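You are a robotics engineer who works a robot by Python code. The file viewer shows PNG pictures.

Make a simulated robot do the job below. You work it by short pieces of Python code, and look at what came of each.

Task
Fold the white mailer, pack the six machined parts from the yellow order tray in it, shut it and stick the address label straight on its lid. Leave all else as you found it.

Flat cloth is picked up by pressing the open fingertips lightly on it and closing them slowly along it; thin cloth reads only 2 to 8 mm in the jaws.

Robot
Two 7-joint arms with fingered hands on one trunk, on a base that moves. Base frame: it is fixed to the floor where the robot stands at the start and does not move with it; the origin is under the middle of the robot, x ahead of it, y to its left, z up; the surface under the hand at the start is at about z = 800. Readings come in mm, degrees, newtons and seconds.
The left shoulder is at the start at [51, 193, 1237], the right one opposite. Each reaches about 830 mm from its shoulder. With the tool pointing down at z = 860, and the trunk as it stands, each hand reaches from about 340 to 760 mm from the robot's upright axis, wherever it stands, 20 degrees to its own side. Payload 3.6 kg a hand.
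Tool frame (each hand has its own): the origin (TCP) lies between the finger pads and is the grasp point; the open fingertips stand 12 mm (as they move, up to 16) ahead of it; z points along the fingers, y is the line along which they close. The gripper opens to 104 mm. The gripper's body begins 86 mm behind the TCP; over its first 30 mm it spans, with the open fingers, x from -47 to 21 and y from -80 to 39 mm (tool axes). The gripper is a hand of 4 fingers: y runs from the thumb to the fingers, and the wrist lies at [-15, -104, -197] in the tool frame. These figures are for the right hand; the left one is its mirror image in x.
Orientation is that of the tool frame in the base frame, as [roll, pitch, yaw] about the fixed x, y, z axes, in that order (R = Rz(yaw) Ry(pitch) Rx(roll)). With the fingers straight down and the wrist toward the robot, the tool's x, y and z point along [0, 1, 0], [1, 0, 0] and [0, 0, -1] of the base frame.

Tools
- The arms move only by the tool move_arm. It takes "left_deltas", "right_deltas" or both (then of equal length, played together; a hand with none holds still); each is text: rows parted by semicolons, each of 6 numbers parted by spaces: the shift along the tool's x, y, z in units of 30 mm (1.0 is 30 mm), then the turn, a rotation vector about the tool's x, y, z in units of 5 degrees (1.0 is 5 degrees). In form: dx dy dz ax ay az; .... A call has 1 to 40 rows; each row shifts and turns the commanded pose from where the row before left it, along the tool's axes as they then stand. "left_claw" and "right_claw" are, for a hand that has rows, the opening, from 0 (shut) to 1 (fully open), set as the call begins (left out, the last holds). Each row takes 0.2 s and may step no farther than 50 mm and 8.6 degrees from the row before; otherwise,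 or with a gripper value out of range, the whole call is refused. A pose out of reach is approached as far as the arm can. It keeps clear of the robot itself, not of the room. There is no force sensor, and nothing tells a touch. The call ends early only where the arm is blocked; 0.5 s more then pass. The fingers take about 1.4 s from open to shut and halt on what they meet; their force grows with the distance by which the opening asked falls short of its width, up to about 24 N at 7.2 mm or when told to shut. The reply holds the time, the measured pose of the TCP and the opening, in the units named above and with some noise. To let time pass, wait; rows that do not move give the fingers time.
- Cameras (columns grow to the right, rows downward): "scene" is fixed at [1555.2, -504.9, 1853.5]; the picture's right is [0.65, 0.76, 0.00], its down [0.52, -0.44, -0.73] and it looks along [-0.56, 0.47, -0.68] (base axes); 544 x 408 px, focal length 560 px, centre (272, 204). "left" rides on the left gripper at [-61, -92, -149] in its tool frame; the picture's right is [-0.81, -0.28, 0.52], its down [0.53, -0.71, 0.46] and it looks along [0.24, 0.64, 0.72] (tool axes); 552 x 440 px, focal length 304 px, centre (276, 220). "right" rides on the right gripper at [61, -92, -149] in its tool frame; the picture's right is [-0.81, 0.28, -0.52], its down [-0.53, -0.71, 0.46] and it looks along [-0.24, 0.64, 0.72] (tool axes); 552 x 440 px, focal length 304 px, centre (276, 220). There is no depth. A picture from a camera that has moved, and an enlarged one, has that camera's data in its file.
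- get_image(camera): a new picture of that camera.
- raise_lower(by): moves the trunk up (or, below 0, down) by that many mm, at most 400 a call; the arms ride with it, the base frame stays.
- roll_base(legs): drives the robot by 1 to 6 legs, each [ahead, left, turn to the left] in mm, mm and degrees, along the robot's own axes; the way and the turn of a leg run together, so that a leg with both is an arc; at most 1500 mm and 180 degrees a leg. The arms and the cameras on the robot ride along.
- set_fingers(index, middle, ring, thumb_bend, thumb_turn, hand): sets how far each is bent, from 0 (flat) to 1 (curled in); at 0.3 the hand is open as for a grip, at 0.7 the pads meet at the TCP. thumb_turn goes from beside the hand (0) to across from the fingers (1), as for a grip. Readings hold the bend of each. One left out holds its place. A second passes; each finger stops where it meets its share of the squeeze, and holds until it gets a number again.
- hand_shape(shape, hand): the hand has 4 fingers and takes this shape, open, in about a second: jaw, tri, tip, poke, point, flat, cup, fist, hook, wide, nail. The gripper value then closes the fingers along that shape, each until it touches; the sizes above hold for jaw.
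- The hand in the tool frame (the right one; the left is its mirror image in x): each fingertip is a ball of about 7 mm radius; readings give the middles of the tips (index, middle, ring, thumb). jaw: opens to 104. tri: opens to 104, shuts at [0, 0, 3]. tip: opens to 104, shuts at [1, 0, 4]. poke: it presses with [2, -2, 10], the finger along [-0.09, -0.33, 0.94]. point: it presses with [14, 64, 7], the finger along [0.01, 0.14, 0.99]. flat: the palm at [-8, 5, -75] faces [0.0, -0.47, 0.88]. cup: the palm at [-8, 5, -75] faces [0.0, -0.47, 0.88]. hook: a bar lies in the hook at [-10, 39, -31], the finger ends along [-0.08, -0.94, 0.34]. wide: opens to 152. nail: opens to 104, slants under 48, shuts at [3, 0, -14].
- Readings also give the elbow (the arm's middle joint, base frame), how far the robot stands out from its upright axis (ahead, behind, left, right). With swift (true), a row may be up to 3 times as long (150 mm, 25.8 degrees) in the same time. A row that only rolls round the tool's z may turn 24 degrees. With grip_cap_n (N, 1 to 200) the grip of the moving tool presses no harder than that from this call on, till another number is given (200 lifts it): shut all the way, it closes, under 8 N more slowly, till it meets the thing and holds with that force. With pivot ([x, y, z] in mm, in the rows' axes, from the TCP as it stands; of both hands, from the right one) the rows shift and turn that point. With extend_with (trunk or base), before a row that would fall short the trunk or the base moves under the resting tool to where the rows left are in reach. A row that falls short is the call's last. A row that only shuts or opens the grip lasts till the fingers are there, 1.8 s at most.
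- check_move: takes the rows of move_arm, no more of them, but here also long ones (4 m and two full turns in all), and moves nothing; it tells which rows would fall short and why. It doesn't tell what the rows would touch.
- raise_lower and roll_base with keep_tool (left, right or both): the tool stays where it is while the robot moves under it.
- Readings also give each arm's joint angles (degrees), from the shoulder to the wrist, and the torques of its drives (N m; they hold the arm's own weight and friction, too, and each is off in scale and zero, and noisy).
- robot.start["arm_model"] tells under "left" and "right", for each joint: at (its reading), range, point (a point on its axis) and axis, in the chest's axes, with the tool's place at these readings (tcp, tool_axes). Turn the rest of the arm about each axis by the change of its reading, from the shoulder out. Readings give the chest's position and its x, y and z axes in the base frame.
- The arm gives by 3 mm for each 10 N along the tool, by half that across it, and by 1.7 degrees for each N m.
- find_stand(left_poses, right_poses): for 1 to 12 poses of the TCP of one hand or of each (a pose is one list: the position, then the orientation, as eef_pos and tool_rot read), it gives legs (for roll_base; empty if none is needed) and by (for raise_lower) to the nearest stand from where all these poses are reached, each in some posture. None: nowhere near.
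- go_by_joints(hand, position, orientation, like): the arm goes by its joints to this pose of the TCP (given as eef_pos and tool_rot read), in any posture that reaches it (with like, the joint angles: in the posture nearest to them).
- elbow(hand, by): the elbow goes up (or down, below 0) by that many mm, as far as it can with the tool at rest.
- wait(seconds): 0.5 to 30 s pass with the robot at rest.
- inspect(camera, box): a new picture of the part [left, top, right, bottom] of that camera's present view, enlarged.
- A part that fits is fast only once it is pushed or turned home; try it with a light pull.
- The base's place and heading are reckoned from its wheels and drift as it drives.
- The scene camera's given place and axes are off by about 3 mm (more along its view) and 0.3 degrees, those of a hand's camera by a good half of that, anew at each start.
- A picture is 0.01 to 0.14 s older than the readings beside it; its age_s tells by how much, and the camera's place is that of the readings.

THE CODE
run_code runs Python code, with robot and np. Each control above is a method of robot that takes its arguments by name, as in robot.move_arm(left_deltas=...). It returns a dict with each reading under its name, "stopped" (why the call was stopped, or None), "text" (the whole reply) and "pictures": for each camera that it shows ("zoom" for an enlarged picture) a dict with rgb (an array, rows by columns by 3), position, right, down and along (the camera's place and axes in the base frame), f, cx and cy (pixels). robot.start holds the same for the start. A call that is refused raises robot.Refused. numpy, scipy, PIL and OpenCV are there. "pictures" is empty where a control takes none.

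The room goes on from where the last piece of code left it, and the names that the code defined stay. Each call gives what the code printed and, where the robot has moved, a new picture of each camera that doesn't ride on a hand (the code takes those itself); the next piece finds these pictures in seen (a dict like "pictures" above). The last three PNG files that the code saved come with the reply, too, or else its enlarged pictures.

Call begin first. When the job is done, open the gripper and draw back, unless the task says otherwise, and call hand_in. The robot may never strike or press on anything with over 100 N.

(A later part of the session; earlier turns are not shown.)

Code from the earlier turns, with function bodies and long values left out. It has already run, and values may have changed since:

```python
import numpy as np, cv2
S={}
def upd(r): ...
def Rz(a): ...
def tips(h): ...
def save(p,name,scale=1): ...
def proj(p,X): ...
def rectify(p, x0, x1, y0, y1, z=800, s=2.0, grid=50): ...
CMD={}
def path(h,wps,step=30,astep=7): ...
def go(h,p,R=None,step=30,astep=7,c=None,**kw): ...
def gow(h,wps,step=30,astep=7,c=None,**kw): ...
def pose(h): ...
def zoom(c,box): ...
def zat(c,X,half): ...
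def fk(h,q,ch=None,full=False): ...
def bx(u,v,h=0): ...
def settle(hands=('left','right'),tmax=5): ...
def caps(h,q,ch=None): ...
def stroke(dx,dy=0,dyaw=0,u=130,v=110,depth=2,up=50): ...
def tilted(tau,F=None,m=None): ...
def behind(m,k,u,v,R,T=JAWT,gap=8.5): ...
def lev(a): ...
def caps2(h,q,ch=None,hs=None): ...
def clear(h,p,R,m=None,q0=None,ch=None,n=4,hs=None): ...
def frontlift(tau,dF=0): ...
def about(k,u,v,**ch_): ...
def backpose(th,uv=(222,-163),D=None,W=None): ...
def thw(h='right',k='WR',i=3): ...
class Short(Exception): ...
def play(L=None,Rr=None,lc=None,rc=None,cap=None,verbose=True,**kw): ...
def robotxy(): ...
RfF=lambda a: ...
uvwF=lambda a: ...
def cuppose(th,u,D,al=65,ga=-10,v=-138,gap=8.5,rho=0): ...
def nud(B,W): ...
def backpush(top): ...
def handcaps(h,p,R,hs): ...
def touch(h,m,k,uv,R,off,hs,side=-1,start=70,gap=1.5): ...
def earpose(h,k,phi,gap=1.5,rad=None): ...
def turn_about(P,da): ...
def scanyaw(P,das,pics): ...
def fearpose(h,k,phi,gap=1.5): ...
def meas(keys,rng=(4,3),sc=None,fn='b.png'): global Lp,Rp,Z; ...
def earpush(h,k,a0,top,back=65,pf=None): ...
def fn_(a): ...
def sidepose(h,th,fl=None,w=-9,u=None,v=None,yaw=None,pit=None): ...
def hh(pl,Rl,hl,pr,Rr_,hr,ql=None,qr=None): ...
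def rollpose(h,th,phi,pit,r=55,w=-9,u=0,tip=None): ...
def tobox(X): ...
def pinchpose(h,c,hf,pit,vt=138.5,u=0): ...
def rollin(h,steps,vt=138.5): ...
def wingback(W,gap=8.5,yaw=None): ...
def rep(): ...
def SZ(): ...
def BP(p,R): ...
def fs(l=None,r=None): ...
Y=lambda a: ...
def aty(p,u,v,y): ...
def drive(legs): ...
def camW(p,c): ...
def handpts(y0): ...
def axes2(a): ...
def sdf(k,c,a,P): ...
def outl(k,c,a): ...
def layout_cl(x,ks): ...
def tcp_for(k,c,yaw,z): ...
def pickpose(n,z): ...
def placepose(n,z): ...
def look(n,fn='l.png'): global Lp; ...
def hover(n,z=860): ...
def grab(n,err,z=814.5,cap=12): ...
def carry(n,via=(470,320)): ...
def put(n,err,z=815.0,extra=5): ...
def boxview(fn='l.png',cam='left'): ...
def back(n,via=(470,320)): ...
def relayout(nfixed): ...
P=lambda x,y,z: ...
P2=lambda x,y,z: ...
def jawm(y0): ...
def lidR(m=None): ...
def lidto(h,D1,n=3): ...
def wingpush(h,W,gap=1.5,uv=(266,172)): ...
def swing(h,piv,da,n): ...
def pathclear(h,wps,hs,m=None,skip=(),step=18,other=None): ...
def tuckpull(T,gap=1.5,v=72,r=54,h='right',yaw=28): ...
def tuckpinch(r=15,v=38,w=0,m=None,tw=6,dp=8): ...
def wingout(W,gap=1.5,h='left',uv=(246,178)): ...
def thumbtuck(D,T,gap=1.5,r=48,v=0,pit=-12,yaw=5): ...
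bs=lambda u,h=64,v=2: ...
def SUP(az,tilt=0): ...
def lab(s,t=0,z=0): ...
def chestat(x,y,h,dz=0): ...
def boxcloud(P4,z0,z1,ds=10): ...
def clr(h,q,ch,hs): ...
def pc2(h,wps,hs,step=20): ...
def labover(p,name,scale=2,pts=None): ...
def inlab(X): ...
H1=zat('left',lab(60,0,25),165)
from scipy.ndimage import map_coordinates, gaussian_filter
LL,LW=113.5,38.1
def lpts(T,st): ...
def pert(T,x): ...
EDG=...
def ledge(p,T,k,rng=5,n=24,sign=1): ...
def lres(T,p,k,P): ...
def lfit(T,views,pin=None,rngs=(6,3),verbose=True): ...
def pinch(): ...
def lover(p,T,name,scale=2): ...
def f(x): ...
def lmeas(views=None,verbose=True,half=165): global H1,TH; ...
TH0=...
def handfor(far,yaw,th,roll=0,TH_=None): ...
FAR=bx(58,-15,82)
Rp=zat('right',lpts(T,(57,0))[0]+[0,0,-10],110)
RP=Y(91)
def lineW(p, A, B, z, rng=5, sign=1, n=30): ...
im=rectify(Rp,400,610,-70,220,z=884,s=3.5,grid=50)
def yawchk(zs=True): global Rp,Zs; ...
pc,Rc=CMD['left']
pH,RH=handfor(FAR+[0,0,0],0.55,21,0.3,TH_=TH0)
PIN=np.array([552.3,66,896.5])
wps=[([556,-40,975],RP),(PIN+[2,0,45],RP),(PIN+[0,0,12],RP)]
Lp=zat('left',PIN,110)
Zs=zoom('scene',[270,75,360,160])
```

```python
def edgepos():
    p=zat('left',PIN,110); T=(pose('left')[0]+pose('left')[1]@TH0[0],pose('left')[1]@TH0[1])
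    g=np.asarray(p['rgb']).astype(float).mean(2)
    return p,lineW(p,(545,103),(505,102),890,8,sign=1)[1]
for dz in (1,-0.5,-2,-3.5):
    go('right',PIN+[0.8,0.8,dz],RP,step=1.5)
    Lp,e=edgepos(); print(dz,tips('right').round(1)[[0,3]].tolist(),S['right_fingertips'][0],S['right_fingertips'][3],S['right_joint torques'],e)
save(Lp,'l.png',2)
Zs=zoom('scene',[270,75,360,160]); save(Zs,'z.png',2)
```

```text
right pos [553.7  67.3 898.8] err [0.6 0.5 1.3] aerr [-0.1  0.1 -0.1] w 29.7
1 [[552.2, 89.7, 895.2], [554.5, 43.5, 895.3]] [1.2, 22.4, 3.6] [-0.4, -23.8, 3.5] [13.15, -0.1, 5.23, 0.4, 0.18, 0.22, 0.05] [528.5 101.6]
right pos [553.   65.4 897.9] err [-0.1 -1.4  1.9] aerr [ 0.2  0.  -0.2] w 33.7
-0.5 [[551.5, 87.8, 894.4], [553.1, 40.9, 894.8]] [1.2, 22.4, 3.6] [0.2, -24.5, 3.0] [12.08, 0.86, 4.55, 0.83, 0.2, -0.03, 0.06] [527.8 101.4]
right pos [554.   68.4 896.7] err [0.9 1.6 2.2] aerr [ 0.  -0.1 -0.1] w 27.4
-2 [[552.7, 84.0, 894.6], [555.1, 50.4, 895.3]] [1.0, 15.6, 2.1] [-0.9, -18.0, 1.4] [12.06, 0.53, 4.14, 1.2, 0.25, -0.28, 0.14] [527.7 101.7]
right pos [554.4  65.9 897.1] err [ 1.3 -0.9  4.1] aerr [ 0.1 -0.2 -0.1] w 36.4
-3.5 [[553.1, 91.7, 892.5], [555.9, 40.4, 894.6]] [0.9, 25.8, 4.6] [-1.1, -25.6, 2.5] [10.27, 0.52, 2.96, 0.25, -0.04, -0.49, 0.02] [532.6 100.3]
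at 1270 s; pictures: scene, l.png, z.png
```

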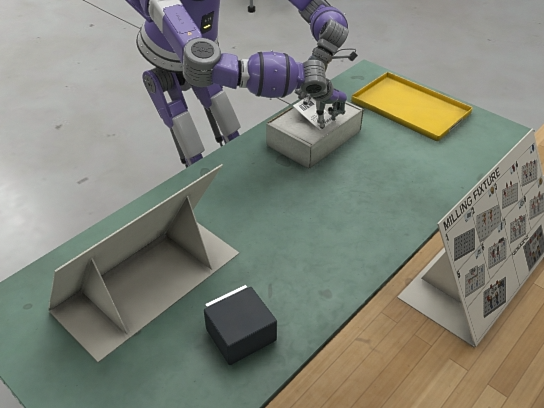

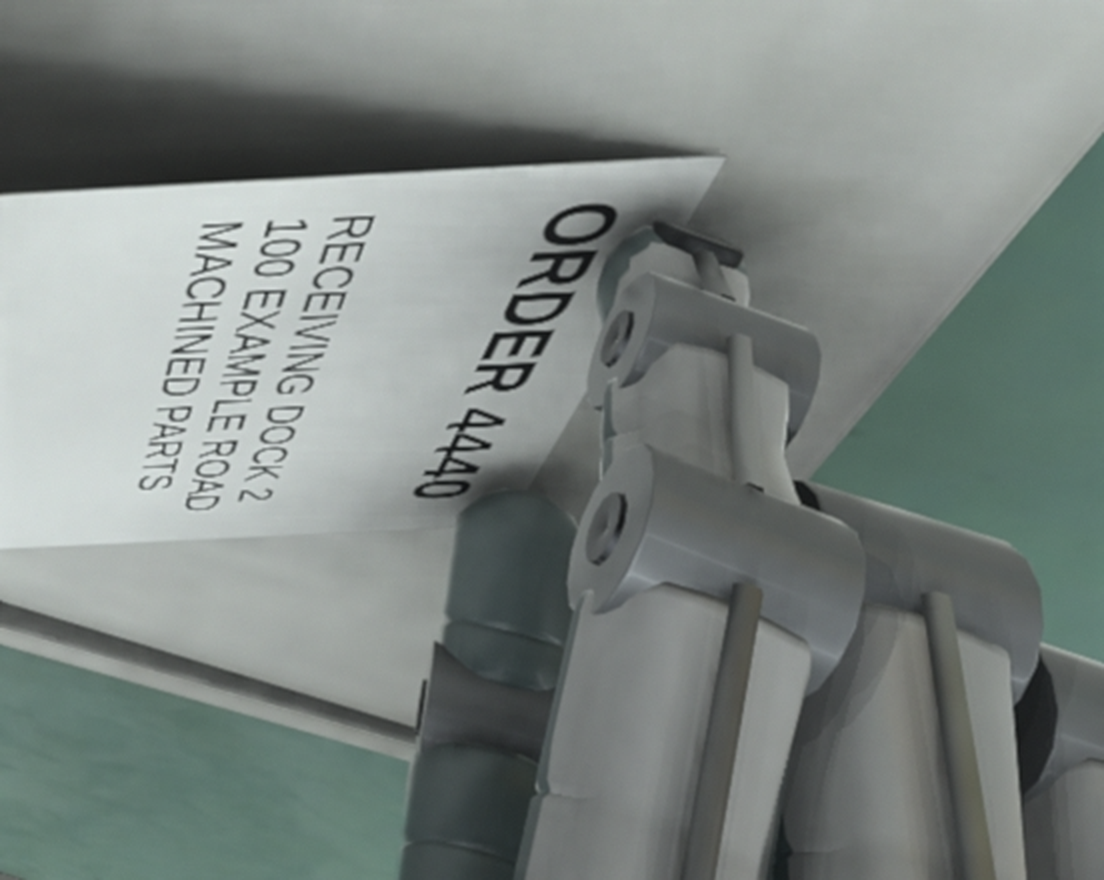

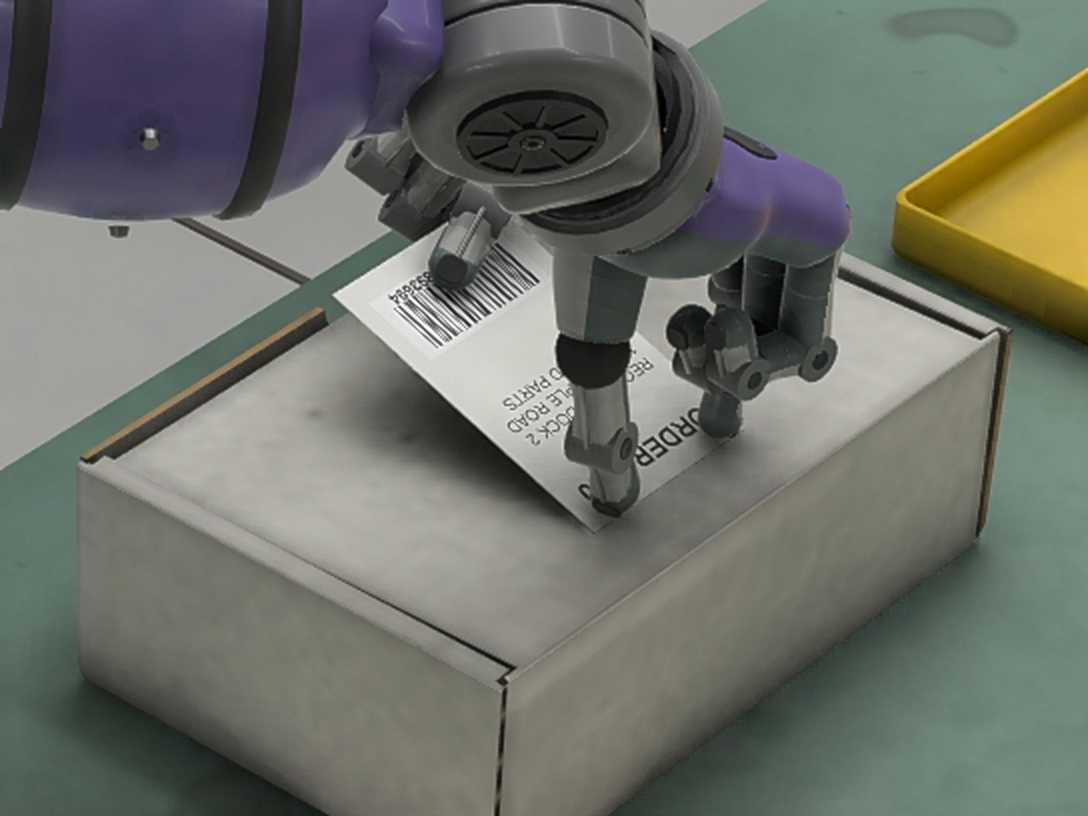

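```python
for i in range(3):
    upd(robot.wait(seconds=0.7)); print(S['right_fingertips'][0],S['right_fingertips'][3],pose('right')[0],S['right_joint torques'])
Zs=zoom('scene',[270,75,360,160]); save(Zs,'z.png',2)
pL,RL=pose('left'); T0=(pL+RL@TH0[0],RL@TH0[1])
EDG.update(L1=((8,LW),(110,LW),(0,1)),R1=((3,-LW),(85,-LW),(0,-1)),L2=((25,LW),(95,LW),(0,1)))
Rp=zat('right',lpts(T0,(50,0))[0],200); Tr=lfit(T0,[(Rp,['L2','R1','NR'])],None,rngs=(9,4,3)); lover(Rp,Tr,'r.png')
```

```text
[-0.8, 23.2, 3.9] [-1.2, -24.4, 3.0] [553.99  66.18 897.6 ] [10.31, -0.61, 2.94, 0.62, 0.09, -0.41, 0.18]
[-0.8, 23.2, 3.9] [-0.7, -24.9, 2.6] [554.01  66.28 897.7 ] [10.38, 0.32, 2.98, 0.55, 0.14, -0.38, 0.16]
[1.3, 22.0, 2.6] [0.1, -24.0, 2.9] [555.42  65.5  896.7 ] [10.67, -1.44, 3.21, 1.34, 0.43, -0.34, 0.23]
origin [454.3  57.8 934.9] ypr [ 1.22 19.82 -7.64] [('L2', 24, 0.05), ('R1', 24, 0.16), ('NR', 24, 0.06)] pinch None
at 1272 s; pictures: scene, z.png, r.png
```

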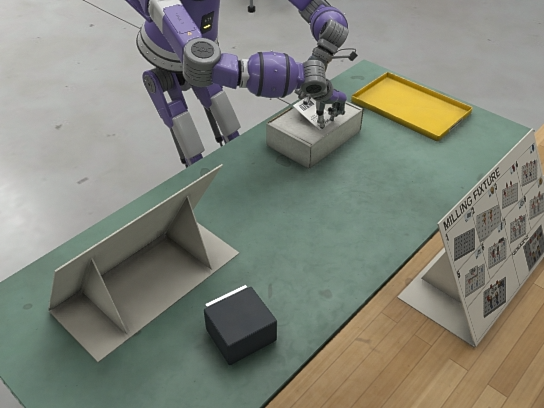

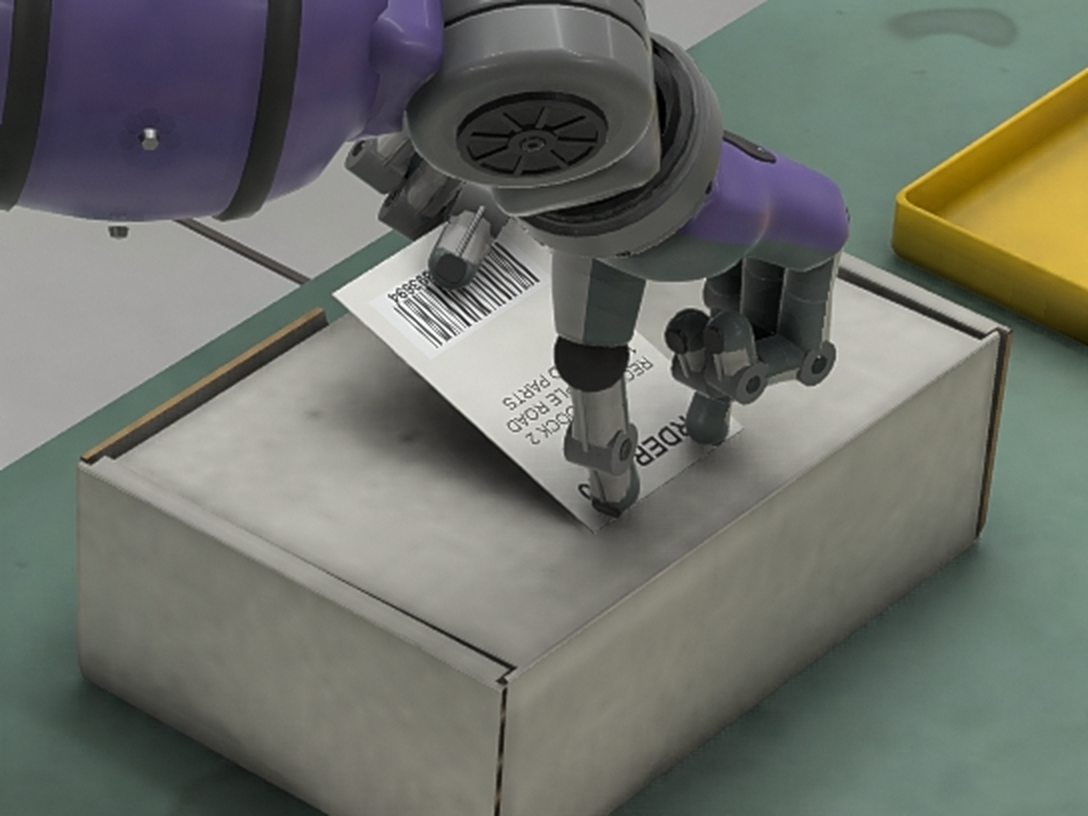

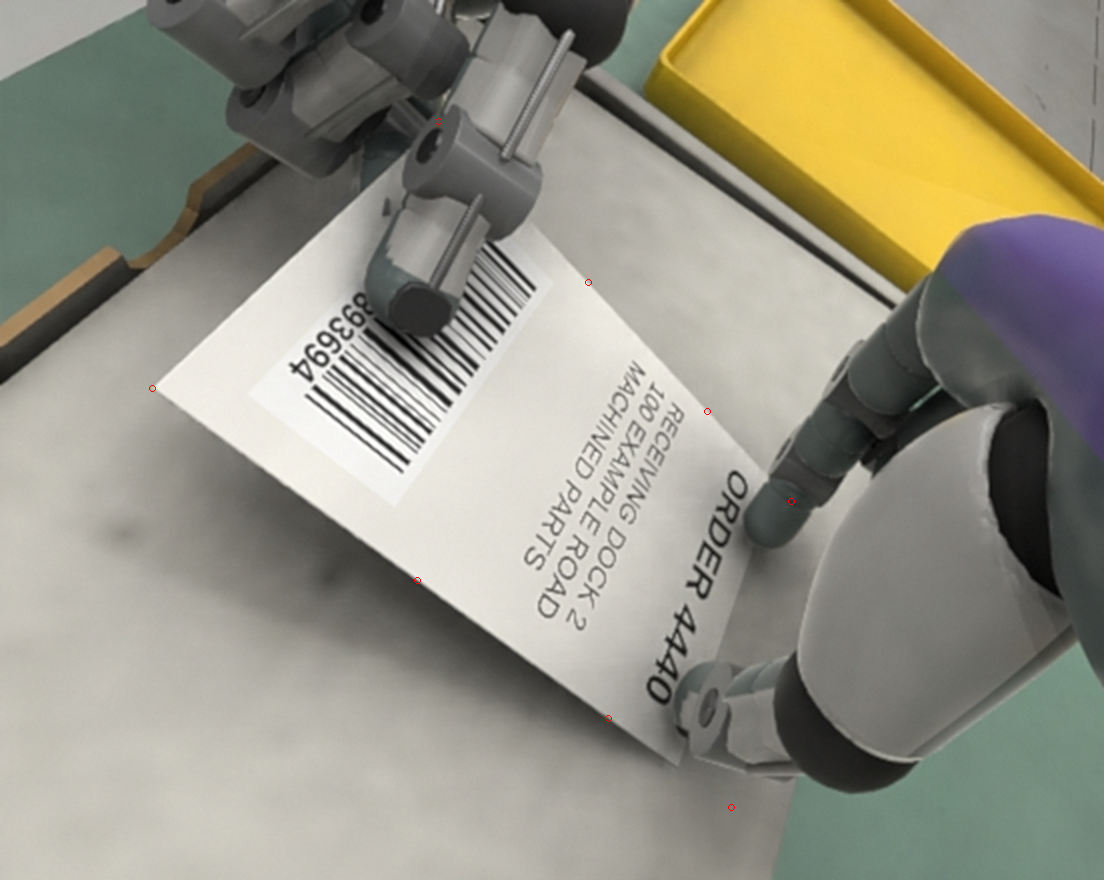

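```python
pc,Rc=CMD['left']
ub=Rz(1.15)@np.array([1.,0,0])
print(clear('left',pc,Rc,hs=jawm(13))[2],clear('left',pc-ub*25,Rc,hs=jawm(13))[2])
go('left',pc+[0,0,1.5],Rc,c=0.13); settle(['left'],3); print(S['left_fingertips'])
Z1=zoom('scene',[270,75,360,160]); save(Z1,'z1.png',1.5)
R1=zat('right',lpts(T0,(50,0))[0],200); save(R1,'r1.png',1.5)
```

```text
[(14, 'idx0', 'D'), (14, 'idx1', 'D'), (17, 'idx2', 'D'), (18, 'mid0', 'F')] [(11, 'idx0', 'F'), (11, 'idx1', 'F'), (15, 'idx2', 'F'), (21, 'mid2', 'F')]
left pos [461.9  69.7 919.8] err [-0.3  0.1 -0.5] aerr [0.2 0.1 0.1] w 0.0
[[0.2, 12.6, 4.3], [7.7, -4.3, -48.4], [25.4, -7.8, -55.5], [-0.1, -13.2, 3.8]]
at 1275 s; pictures: scene, z1.png, r1.png
```

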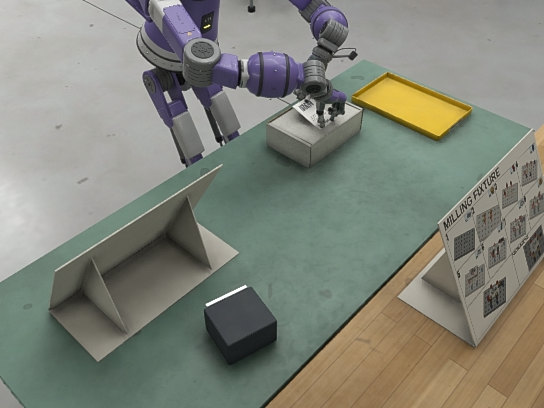

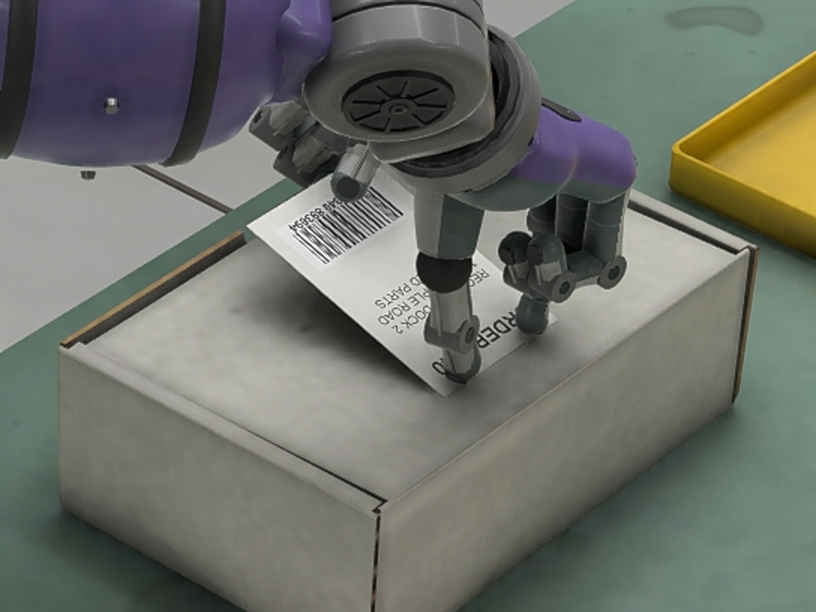

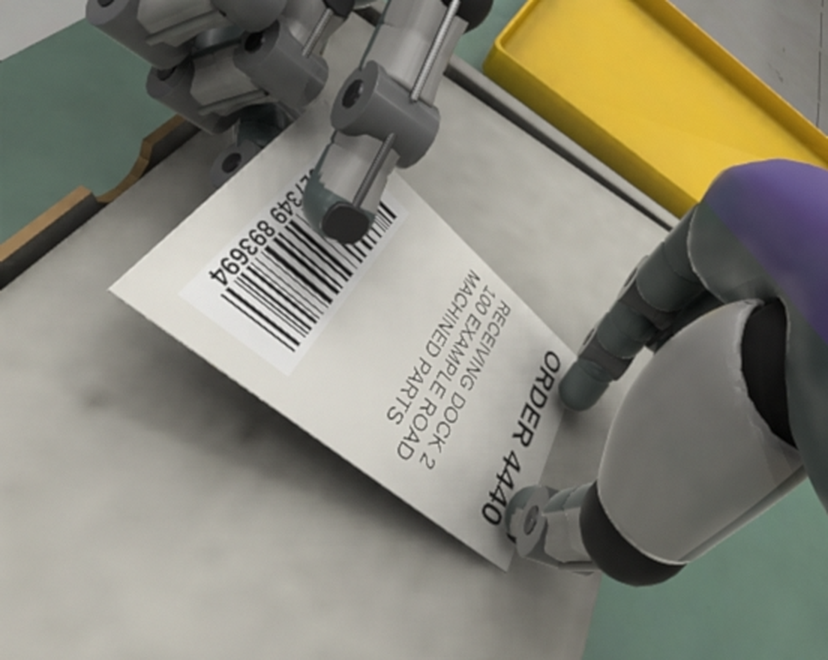

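```python
pc,Rc=CMD['left']
gow('left',[(pc-ub*12+[0,0,-4],Rc),(pc-ub*45+[0,0,-4],Rc)],step=3)
Z1=zoom('scene',[270,75,360,160]); save(Z1,'z1.png',1.5)
R1=zat('right',bx(0,-15,84),220); save(R1,'r1.png',1.5)
print(tips('right').round(1)[[0,3]].tolist(),S['right_joint torques'])
```

```text
left pos [416.   69.  915.9] err [-1.3  0.3 -0.4] aerr [ 0.2 -0.   0.1] w 15.6
[[552.6, 89.1, 894.4], [553.7, 44.3, 894.6]] [11.67, 0.33, 3.54, 0.22, -0.3, -0.16, 0.06]
at 1278 s; pictures: scene, z1.png, r1.png
```

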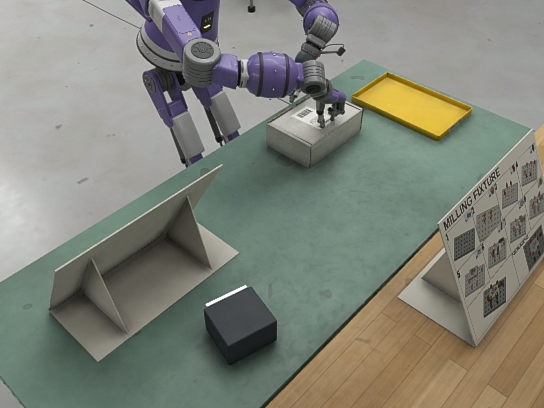

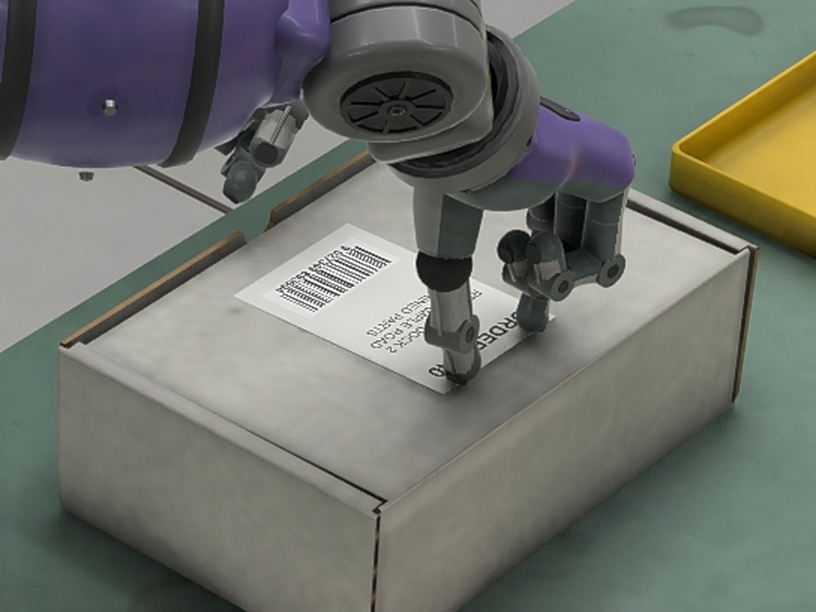

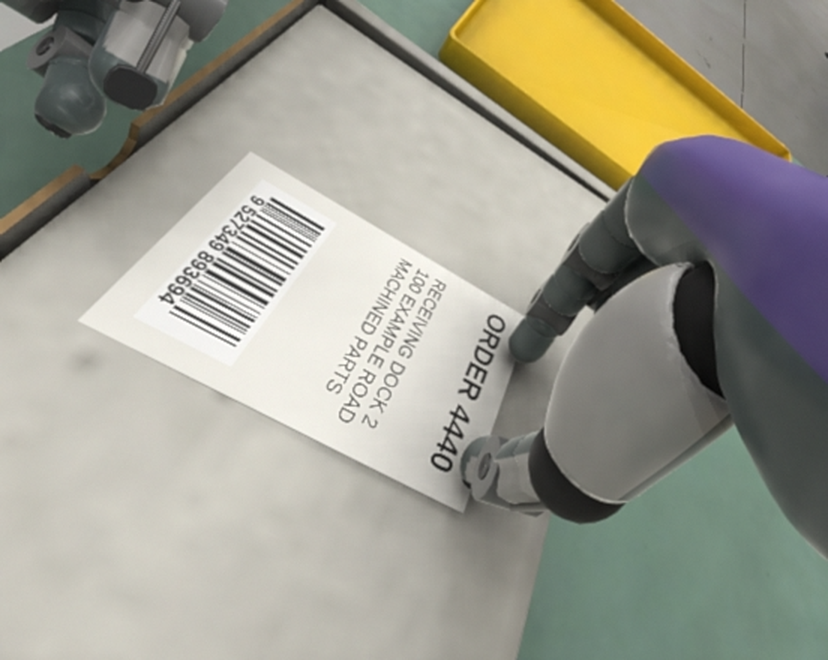

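```python
pc,Rc=CMD['left']
gow('left',[(pc+[0,0,40],Rc),([470,260,1020],SUP(-60,10))],step=15)
pr,Rr=CMD['right']
go('right',pr+[0,0,14],Rr,step=3); go('right',[520,-20,985],Y(85),step=15)
def labelchk(name='r.png'):
    global Rp,Zs
    Rp=zat('right',bx(0,-5,83),190); Zs=zoom('scene',[270,75,360,160])
    for nm,p,off in (('right',Rp,(0,0)),('scene',Zs,(2,-5))):
        o=np.array([*off,0])
        print(nm,'far',lineW(p,bx(57,-46)+o,bx(57,18)+o,884,6),'near',lineW(p,bx(-56,18)+o,bx(-56,-46)+o,880.5,6),'\n  lid back',lineW(p,bx(85,-60)+o,bx(85,60)+o,884,5),'lid front',lineW(p,bx(-80,-30)+o,bx(-80,-100)+o,879.5,6))
    rectify(Rp,400,610,-70,220,z=882,s=3.5,grid=50).save(name)
labelchk(); save(Zs,'z.png',2); save(Rp,'r2.png',2)
```

```text
left pos [ 469.4  260.8 1021.7] err [-0.6  0.8  1.7] aerr [-0.  -0.1 -0. ] w 15.6
right pos [553.7  65.6 906. ] err [ 0.6 -1.2 -1. ] aerr [ 0.1  0.1 -0.2] w 30.4
right pos [519.9 -21.9 984.7] err [-0.1 -1.9 -0.3] aerr [-0.  -0.1  0.2] w 30.4
right far (83.2, array([557.8,  65.5]), 1.36, 29) near (-89.02, array([442. ,  64.1]), 0.03, 30) 
  lid back (89.36, array([585.3,  69.7]), 0.82, 21) lid front (-88.73, array([420. ,  12.7]), 0.05, 30)
scene far (90.51, array([557.7,  61.4]), 0.04, 28) near (-89.56, array([443.5,  57.4]), 0.03, 26) 
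  lid back (90.62, array([587.5,  79.8]), 0.07, 28) lid front (-89.38, array([421.8,   7.4]), 0.04, 26)
at 1286 s; pictures: scene, r.png, z.png, r2.png
```

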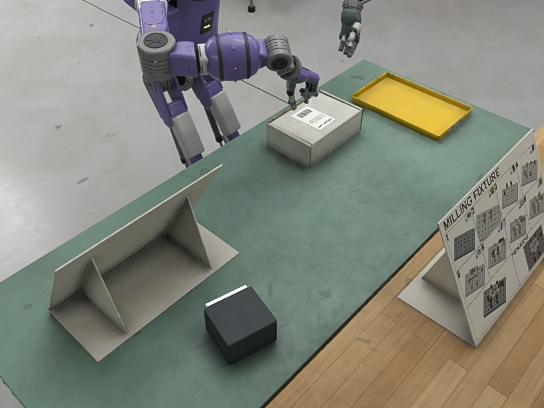

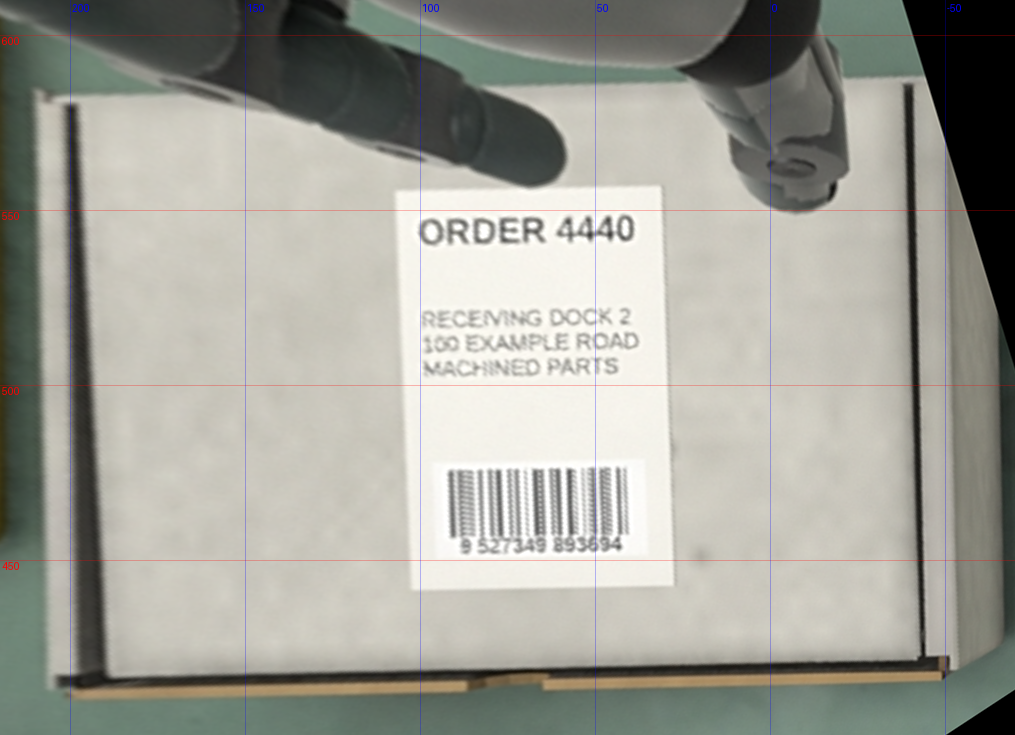

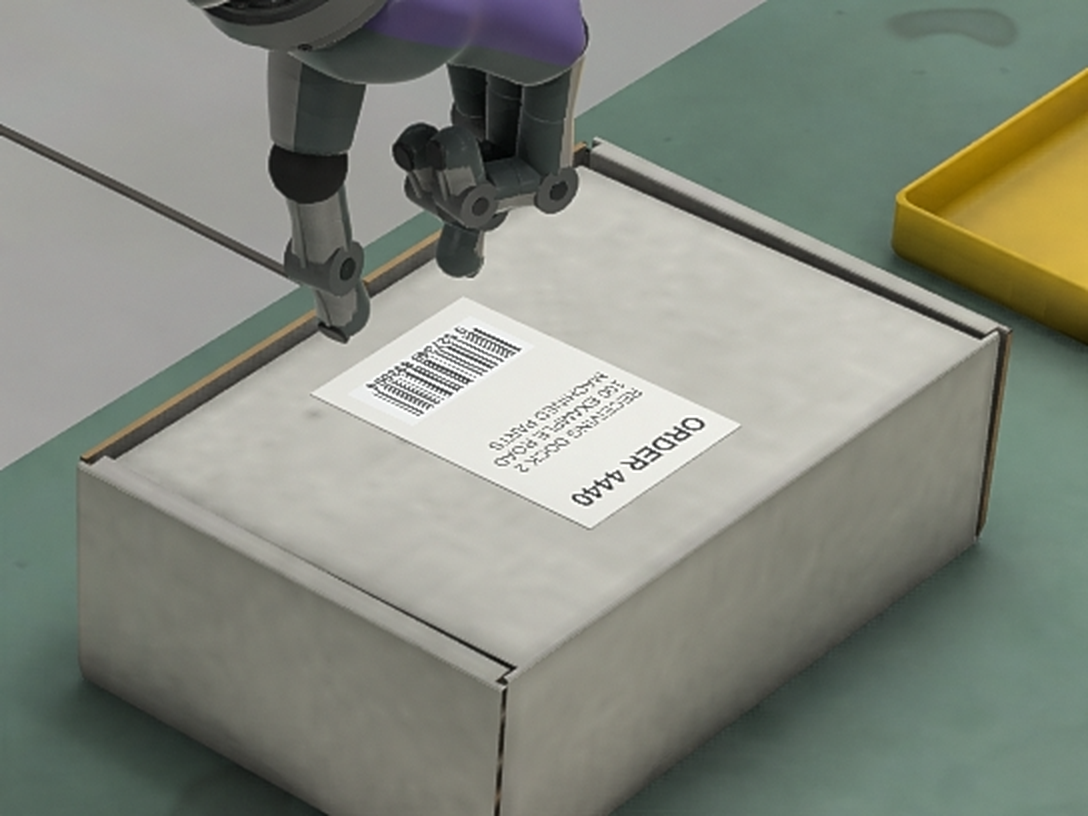

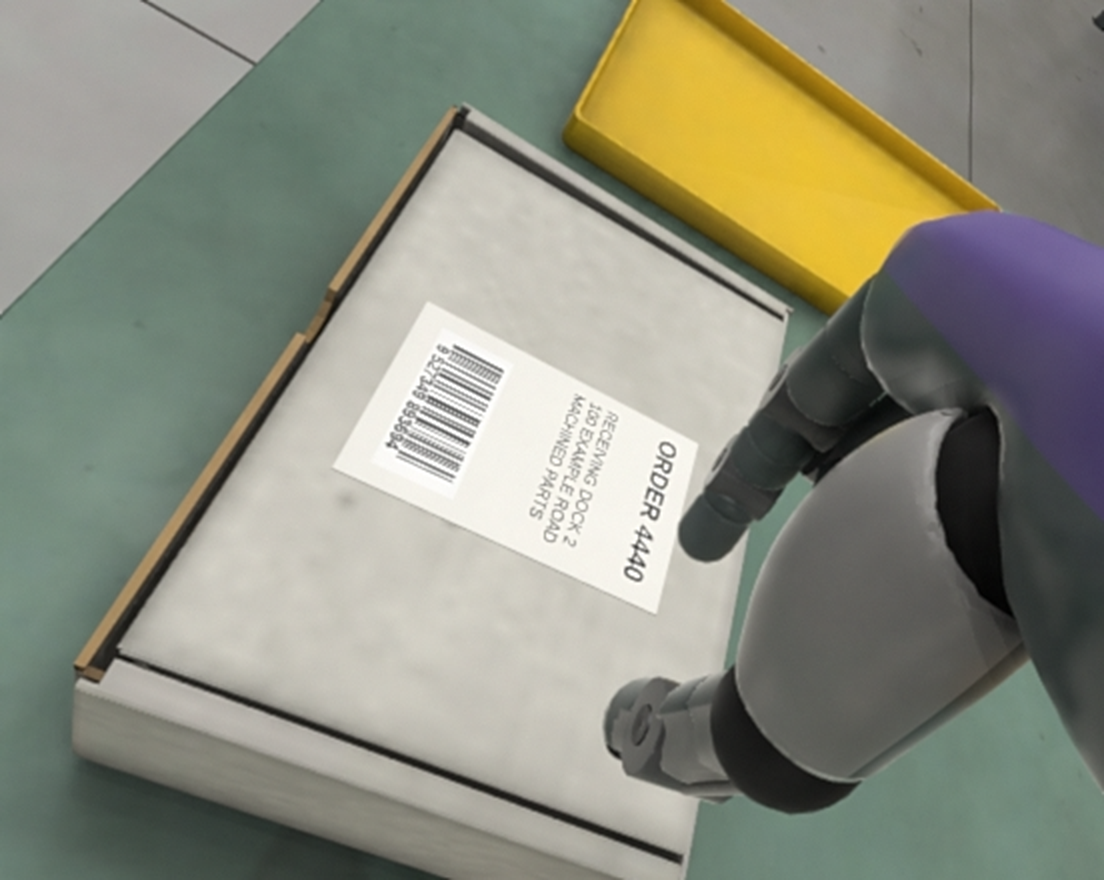

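```python
go('right',CMD['right'][0],None,c=0.0,cap=6,verbose=False); settle(['right']); print(S['right_fingertips'])
RQ=Y(60)
LC=np.array([500.0,64.8,0]); ub=Rz(1.05)@np.array([1.,0,0]); vb=Rz(1.05)@np.array([0,1.,0])
def lpress(a,b,pre=6,hold=3):
    X=LC+ub*a+vb*b; X[2]=882.3+a*0.03+9.5+3.5
    go('right',X+[0,0,10],RQ,step=14,verbose=False); go('right',X+[0,0,3],RQ,step=4,verbose=False)
    t0=np.array(S['right_joint torques']); p0=pose('right')[0]
    seq=path('right',[(X-[0,0,pre],RQ)],3); play(Rr=seq+[seq[-1]]*hold,verbose=False)
    t1=np.array(S['right_joint torques']); p1=pose('right')[0]
    q=np.array(S['right_joint angles'],float); J=np.array([(fk('right',q+np.eye(7)[i]*0.5)[0]-fk('right',q-np.eye(7)[i]*0.5)[0])/np.radians(1)/1000 for i in range(7)])
    F=np.linalg.lstsq(J,t1-t0,rcond=None)[0]
    print((a,b),'z',round(p1[2],1),'err',(p1-CMD['right'][0]).round(1),'F',F.round(1))
    go('right',X+[0,0,10],RQ,step=6,verbose=False)
go('right',[500,65,940],RQ,step=20)
lpress(0,0)
Zs=zoom('scene',[270,75,360,160]); save(Zs,'z.png',2)
```

```text
[[2.2, 3.0, 4.3], [-8.3, -2.6, -59.2], [-24.4, -3.8, -66.1], [0.0, -6.4, 3.5]]
right pos [499.4  65.4 940.8] err [-0.6  0.4  0.8] aerr [-0.1 -0.1 -0.1] w 0.0
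(0, 0) z 893.7 err [ 0.  -0.1  4.4] F [ 1.   2.4 -7.6]
at 1296 s; pictures: scene, z.png
```

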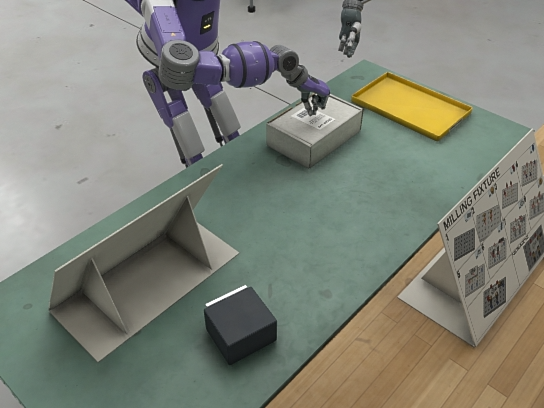

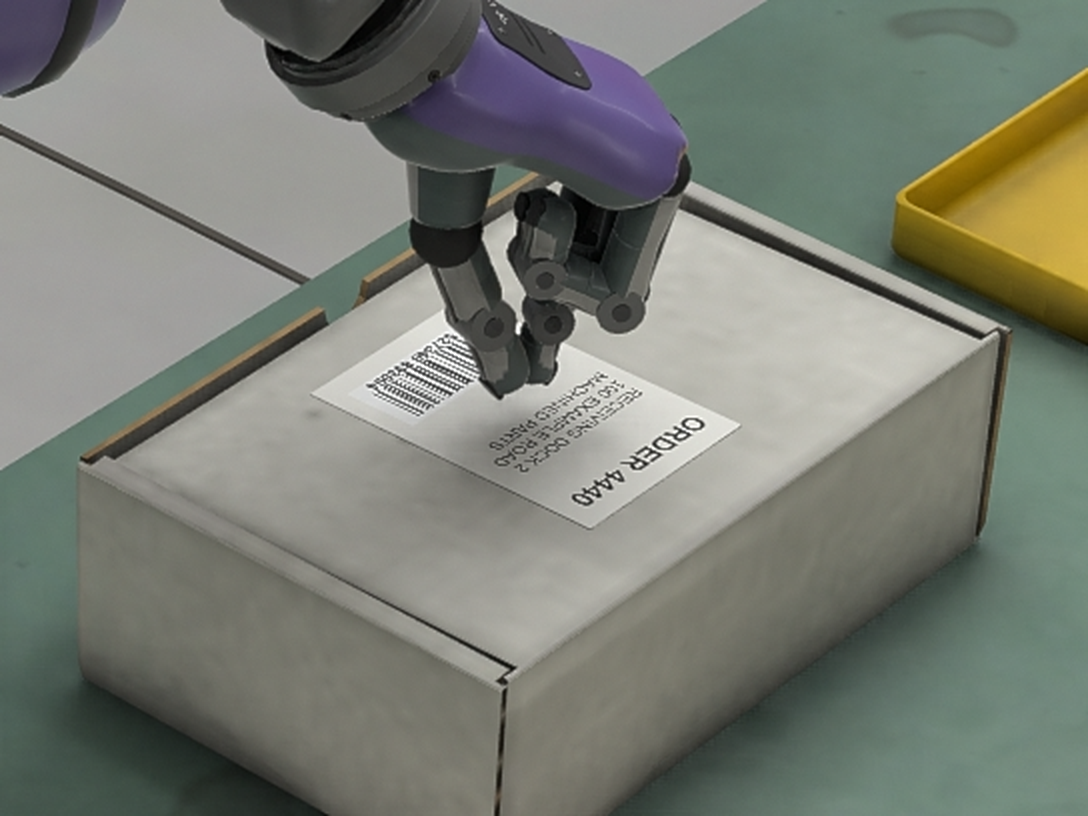

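```python
for i,a in enumerate((46,23,0,-23,-46)):
    for b in ((-26,0,26) if i%2==0 else (26,0,-26)):
        lpress(a,b,pre=7.5 if b else 8.5,hold=3)
go('right',[500,40,940],RQ,step=15); go('right',[545,-30,990],Y(85),step=15)
labelchk(); save(Zs,'z.png',2)
```

```text
(46, -26) z 895.2 err [ 0.4 -1.   6. ] F [-0.5 -0.  -6.7]
(46, 0) z 894.9 err [ 0.3 -0.6  6.7] F [  1.4   2.2 -11.8]
(46, 26) z 894.5 err [ 0.6 -1.1  5.3] F [ 0.8  1.5 -9.8]
(23, 26) z 895.0 err [-1.3 -1.4  6.5] F [  2.3   1.4 -10.5]
(23, 0) z 895.5 err [-0.6 -0.2  8. ] F [  1.7   3.7 -15.3]
(23, -26) z 895.2 err [-0.1  0.5  6.7] F [  0.6   1.7 -10. ]
(0, -26) z 895.2 err [-0.6  0.5  7.4] F [  2.7   3.9 -12.1]
(0, 0) z 893.9 err [-0.7 -2.   7.1] F [  1.9   2.2 -11.8]
(0, 26) z 894.4 err [-0.5 -0.5  6.6] F [  1.5   1.9 -12.2]
(-23, 26) z 893.0 err [-1.1  0.4  5.9] F [  2.    4.3 -13.2]
(-23, 0) z 893.6 err [-0.8  0.6  7.5] F [  1.7   2.9 -14.5]
(-23, -26) z 893.4 err [-0.9  0.2  6.3] F [  0.5   2.3 -10.8]
(-46, -26) z 892.4 err [-1. -0.  6.] F [  0.6   1.9 -11.4]
(-46, 0) z 892.4 err [ 0.6 -0.6  7. ] F [  2.1   4.4 -15.7]
(-46, 26) z 893.1 err [-0.3 -0.7  6.7] F [  1.6   1.9 -14.2]
right pos [499.2  38.1 939. ] err [-0.8 -1.9 -1. ] aerr [-0.1 -0.1 -0.1] w 0.0
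right pos [543.8 -30.8 988.4] err [-1.2 -0.8 -1.6] aerr [ 0.1 -0.   0. ] w 0.0
right far (90.97, array([556.2,  66.4]), 0.03, 30) near (-89.04, array([442.5,  64.1]), 0.03, 30) 
  lid back (90.41, array([584.5,  93.5]), 0.34, 21) lid front (-88.75, array([420.5,  15.1]), 0.03, 28)
scene far (90.56, array([557.7,  62.6]), 0.04, 26) near (-87.55, array([443.2,  55. ]), 0.45, 22) 
  lid back (90.64, array([587.6,  76.3]), 0.04, 25) lid front (-89.38, array([421.9,   7.7]), 0.04, 28)
at 1371 s; pictures: scene, r.png, z.png
```

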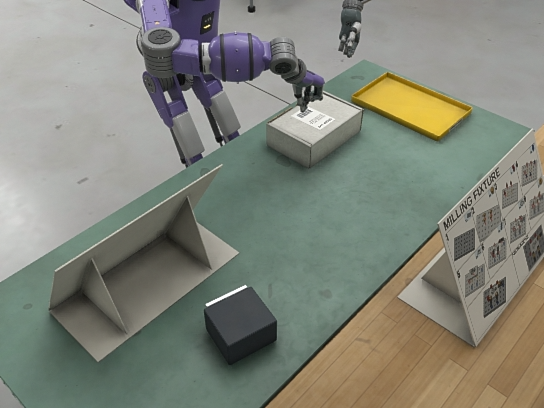

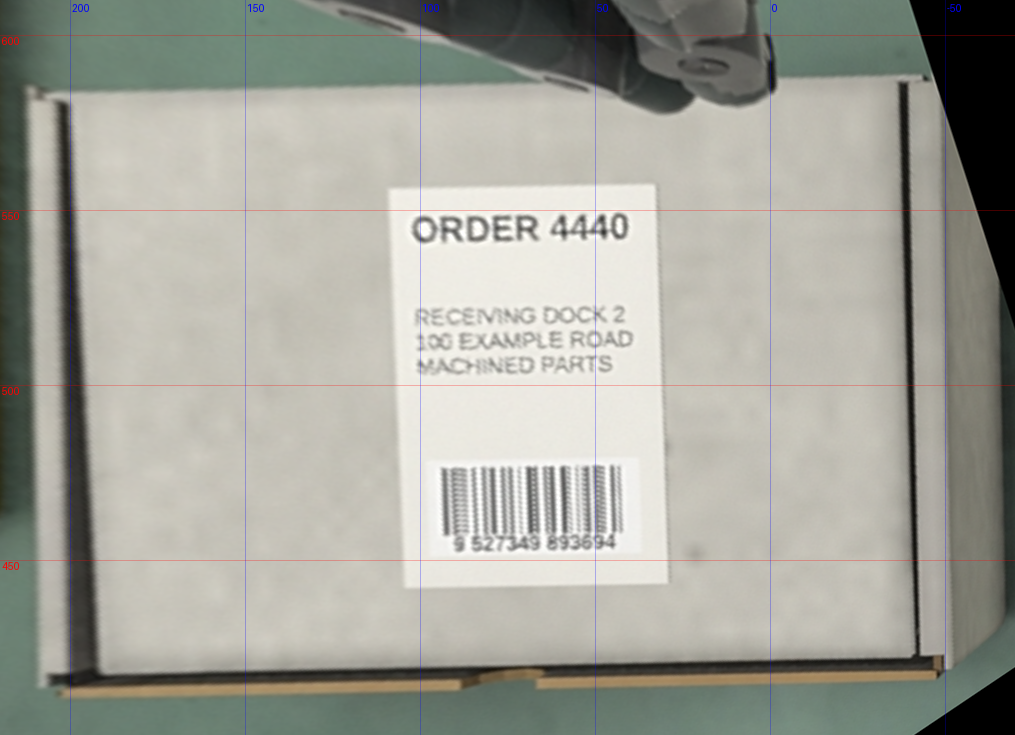

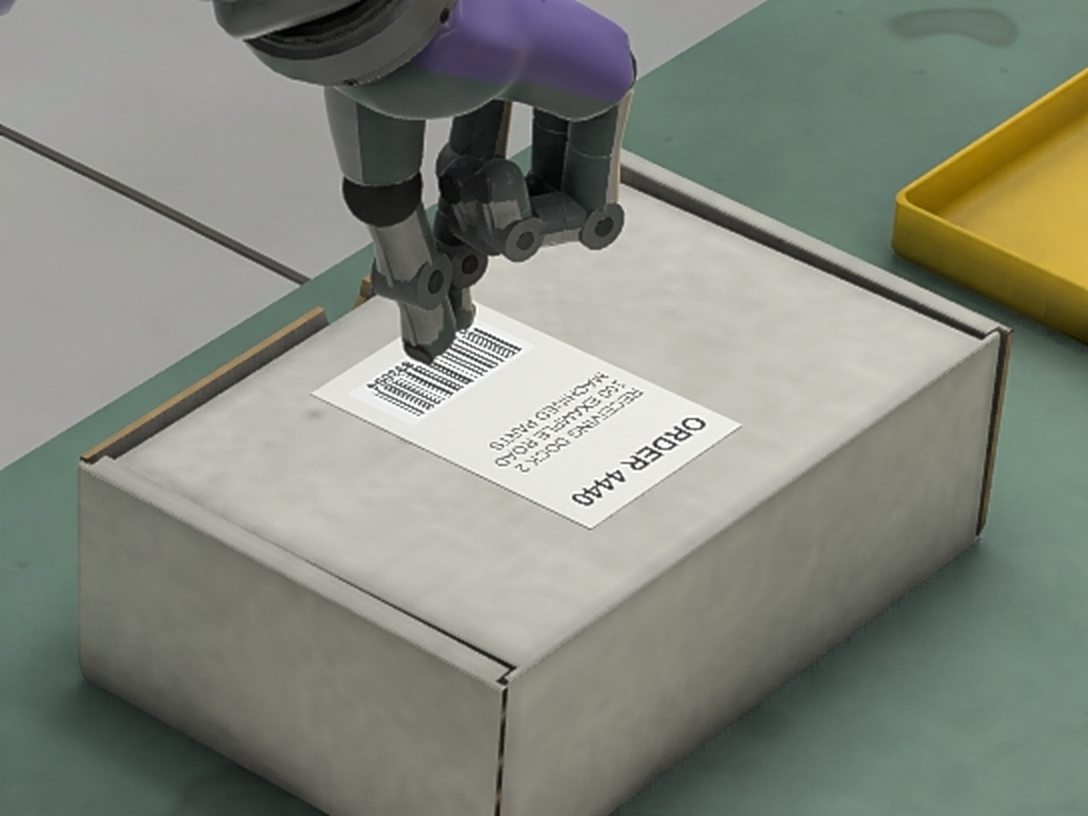

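```python
def LP(a,b,dz): 
    X=LC+ub*a+vb*b; X[2]=894.6+a*0.03+dz; return X
go('right',LP(-10,0,40),RQ,step=18,verbose=False); go('right',LP(-10,0,6),RQ,step=8,verbose=False)
go('right',LP(-10,0,-2.5),RQ,step=2)
go('right',LP(8,0,-2.5),RQ,step=2)
go('right',LP(8,0,12),RQ,step=4,verbose=False); go('right',[500,40,940],RQ,step=15,verbose=False); go('right',[555,-50,990],Y(85),step=15)
Zold=Zs; labelchk(); save(Zs,'z.png',2)
```

```text
right pos [489.7  63.6 893.8] err [-0.3 -1.   2. ] aerr [-0.3 -0.1 -0. ] w 0.0
right pos [505.1  67.4 893.6] err [-2.9  2.5  1.3] aerr [ 0.2 -0.1  0.2] w 0.0
right pos [554.2 -51.4 988.2] err [-0.8 -1.4 -1.8] aerr [ 0.3 -0.2 -0.2] w 0.0
right far (91.02, array([554.6,  66.4]), 0.04, 30) near (-89.05, array([441.5,  64.1]), 0.03, 30) 
  lid back (91.36, array([583.3,  81. ]), 0.05, 30) lid front (-88.79, array([419.8,  12.7]), 0.04, 30)
scene far (90.48, array([557.8,  60.6]), 0.03, 28) near (-98.55, array([447.2,  58.1]), 1.96, 28) 
  lid back (90.62, array([587.6,  78.5]), 0.04, 27) lid front (-89.38, array([422. ,   7.7]), 0.04, 30)
at 1385 s; pictures: scene, r.png, z.png
```

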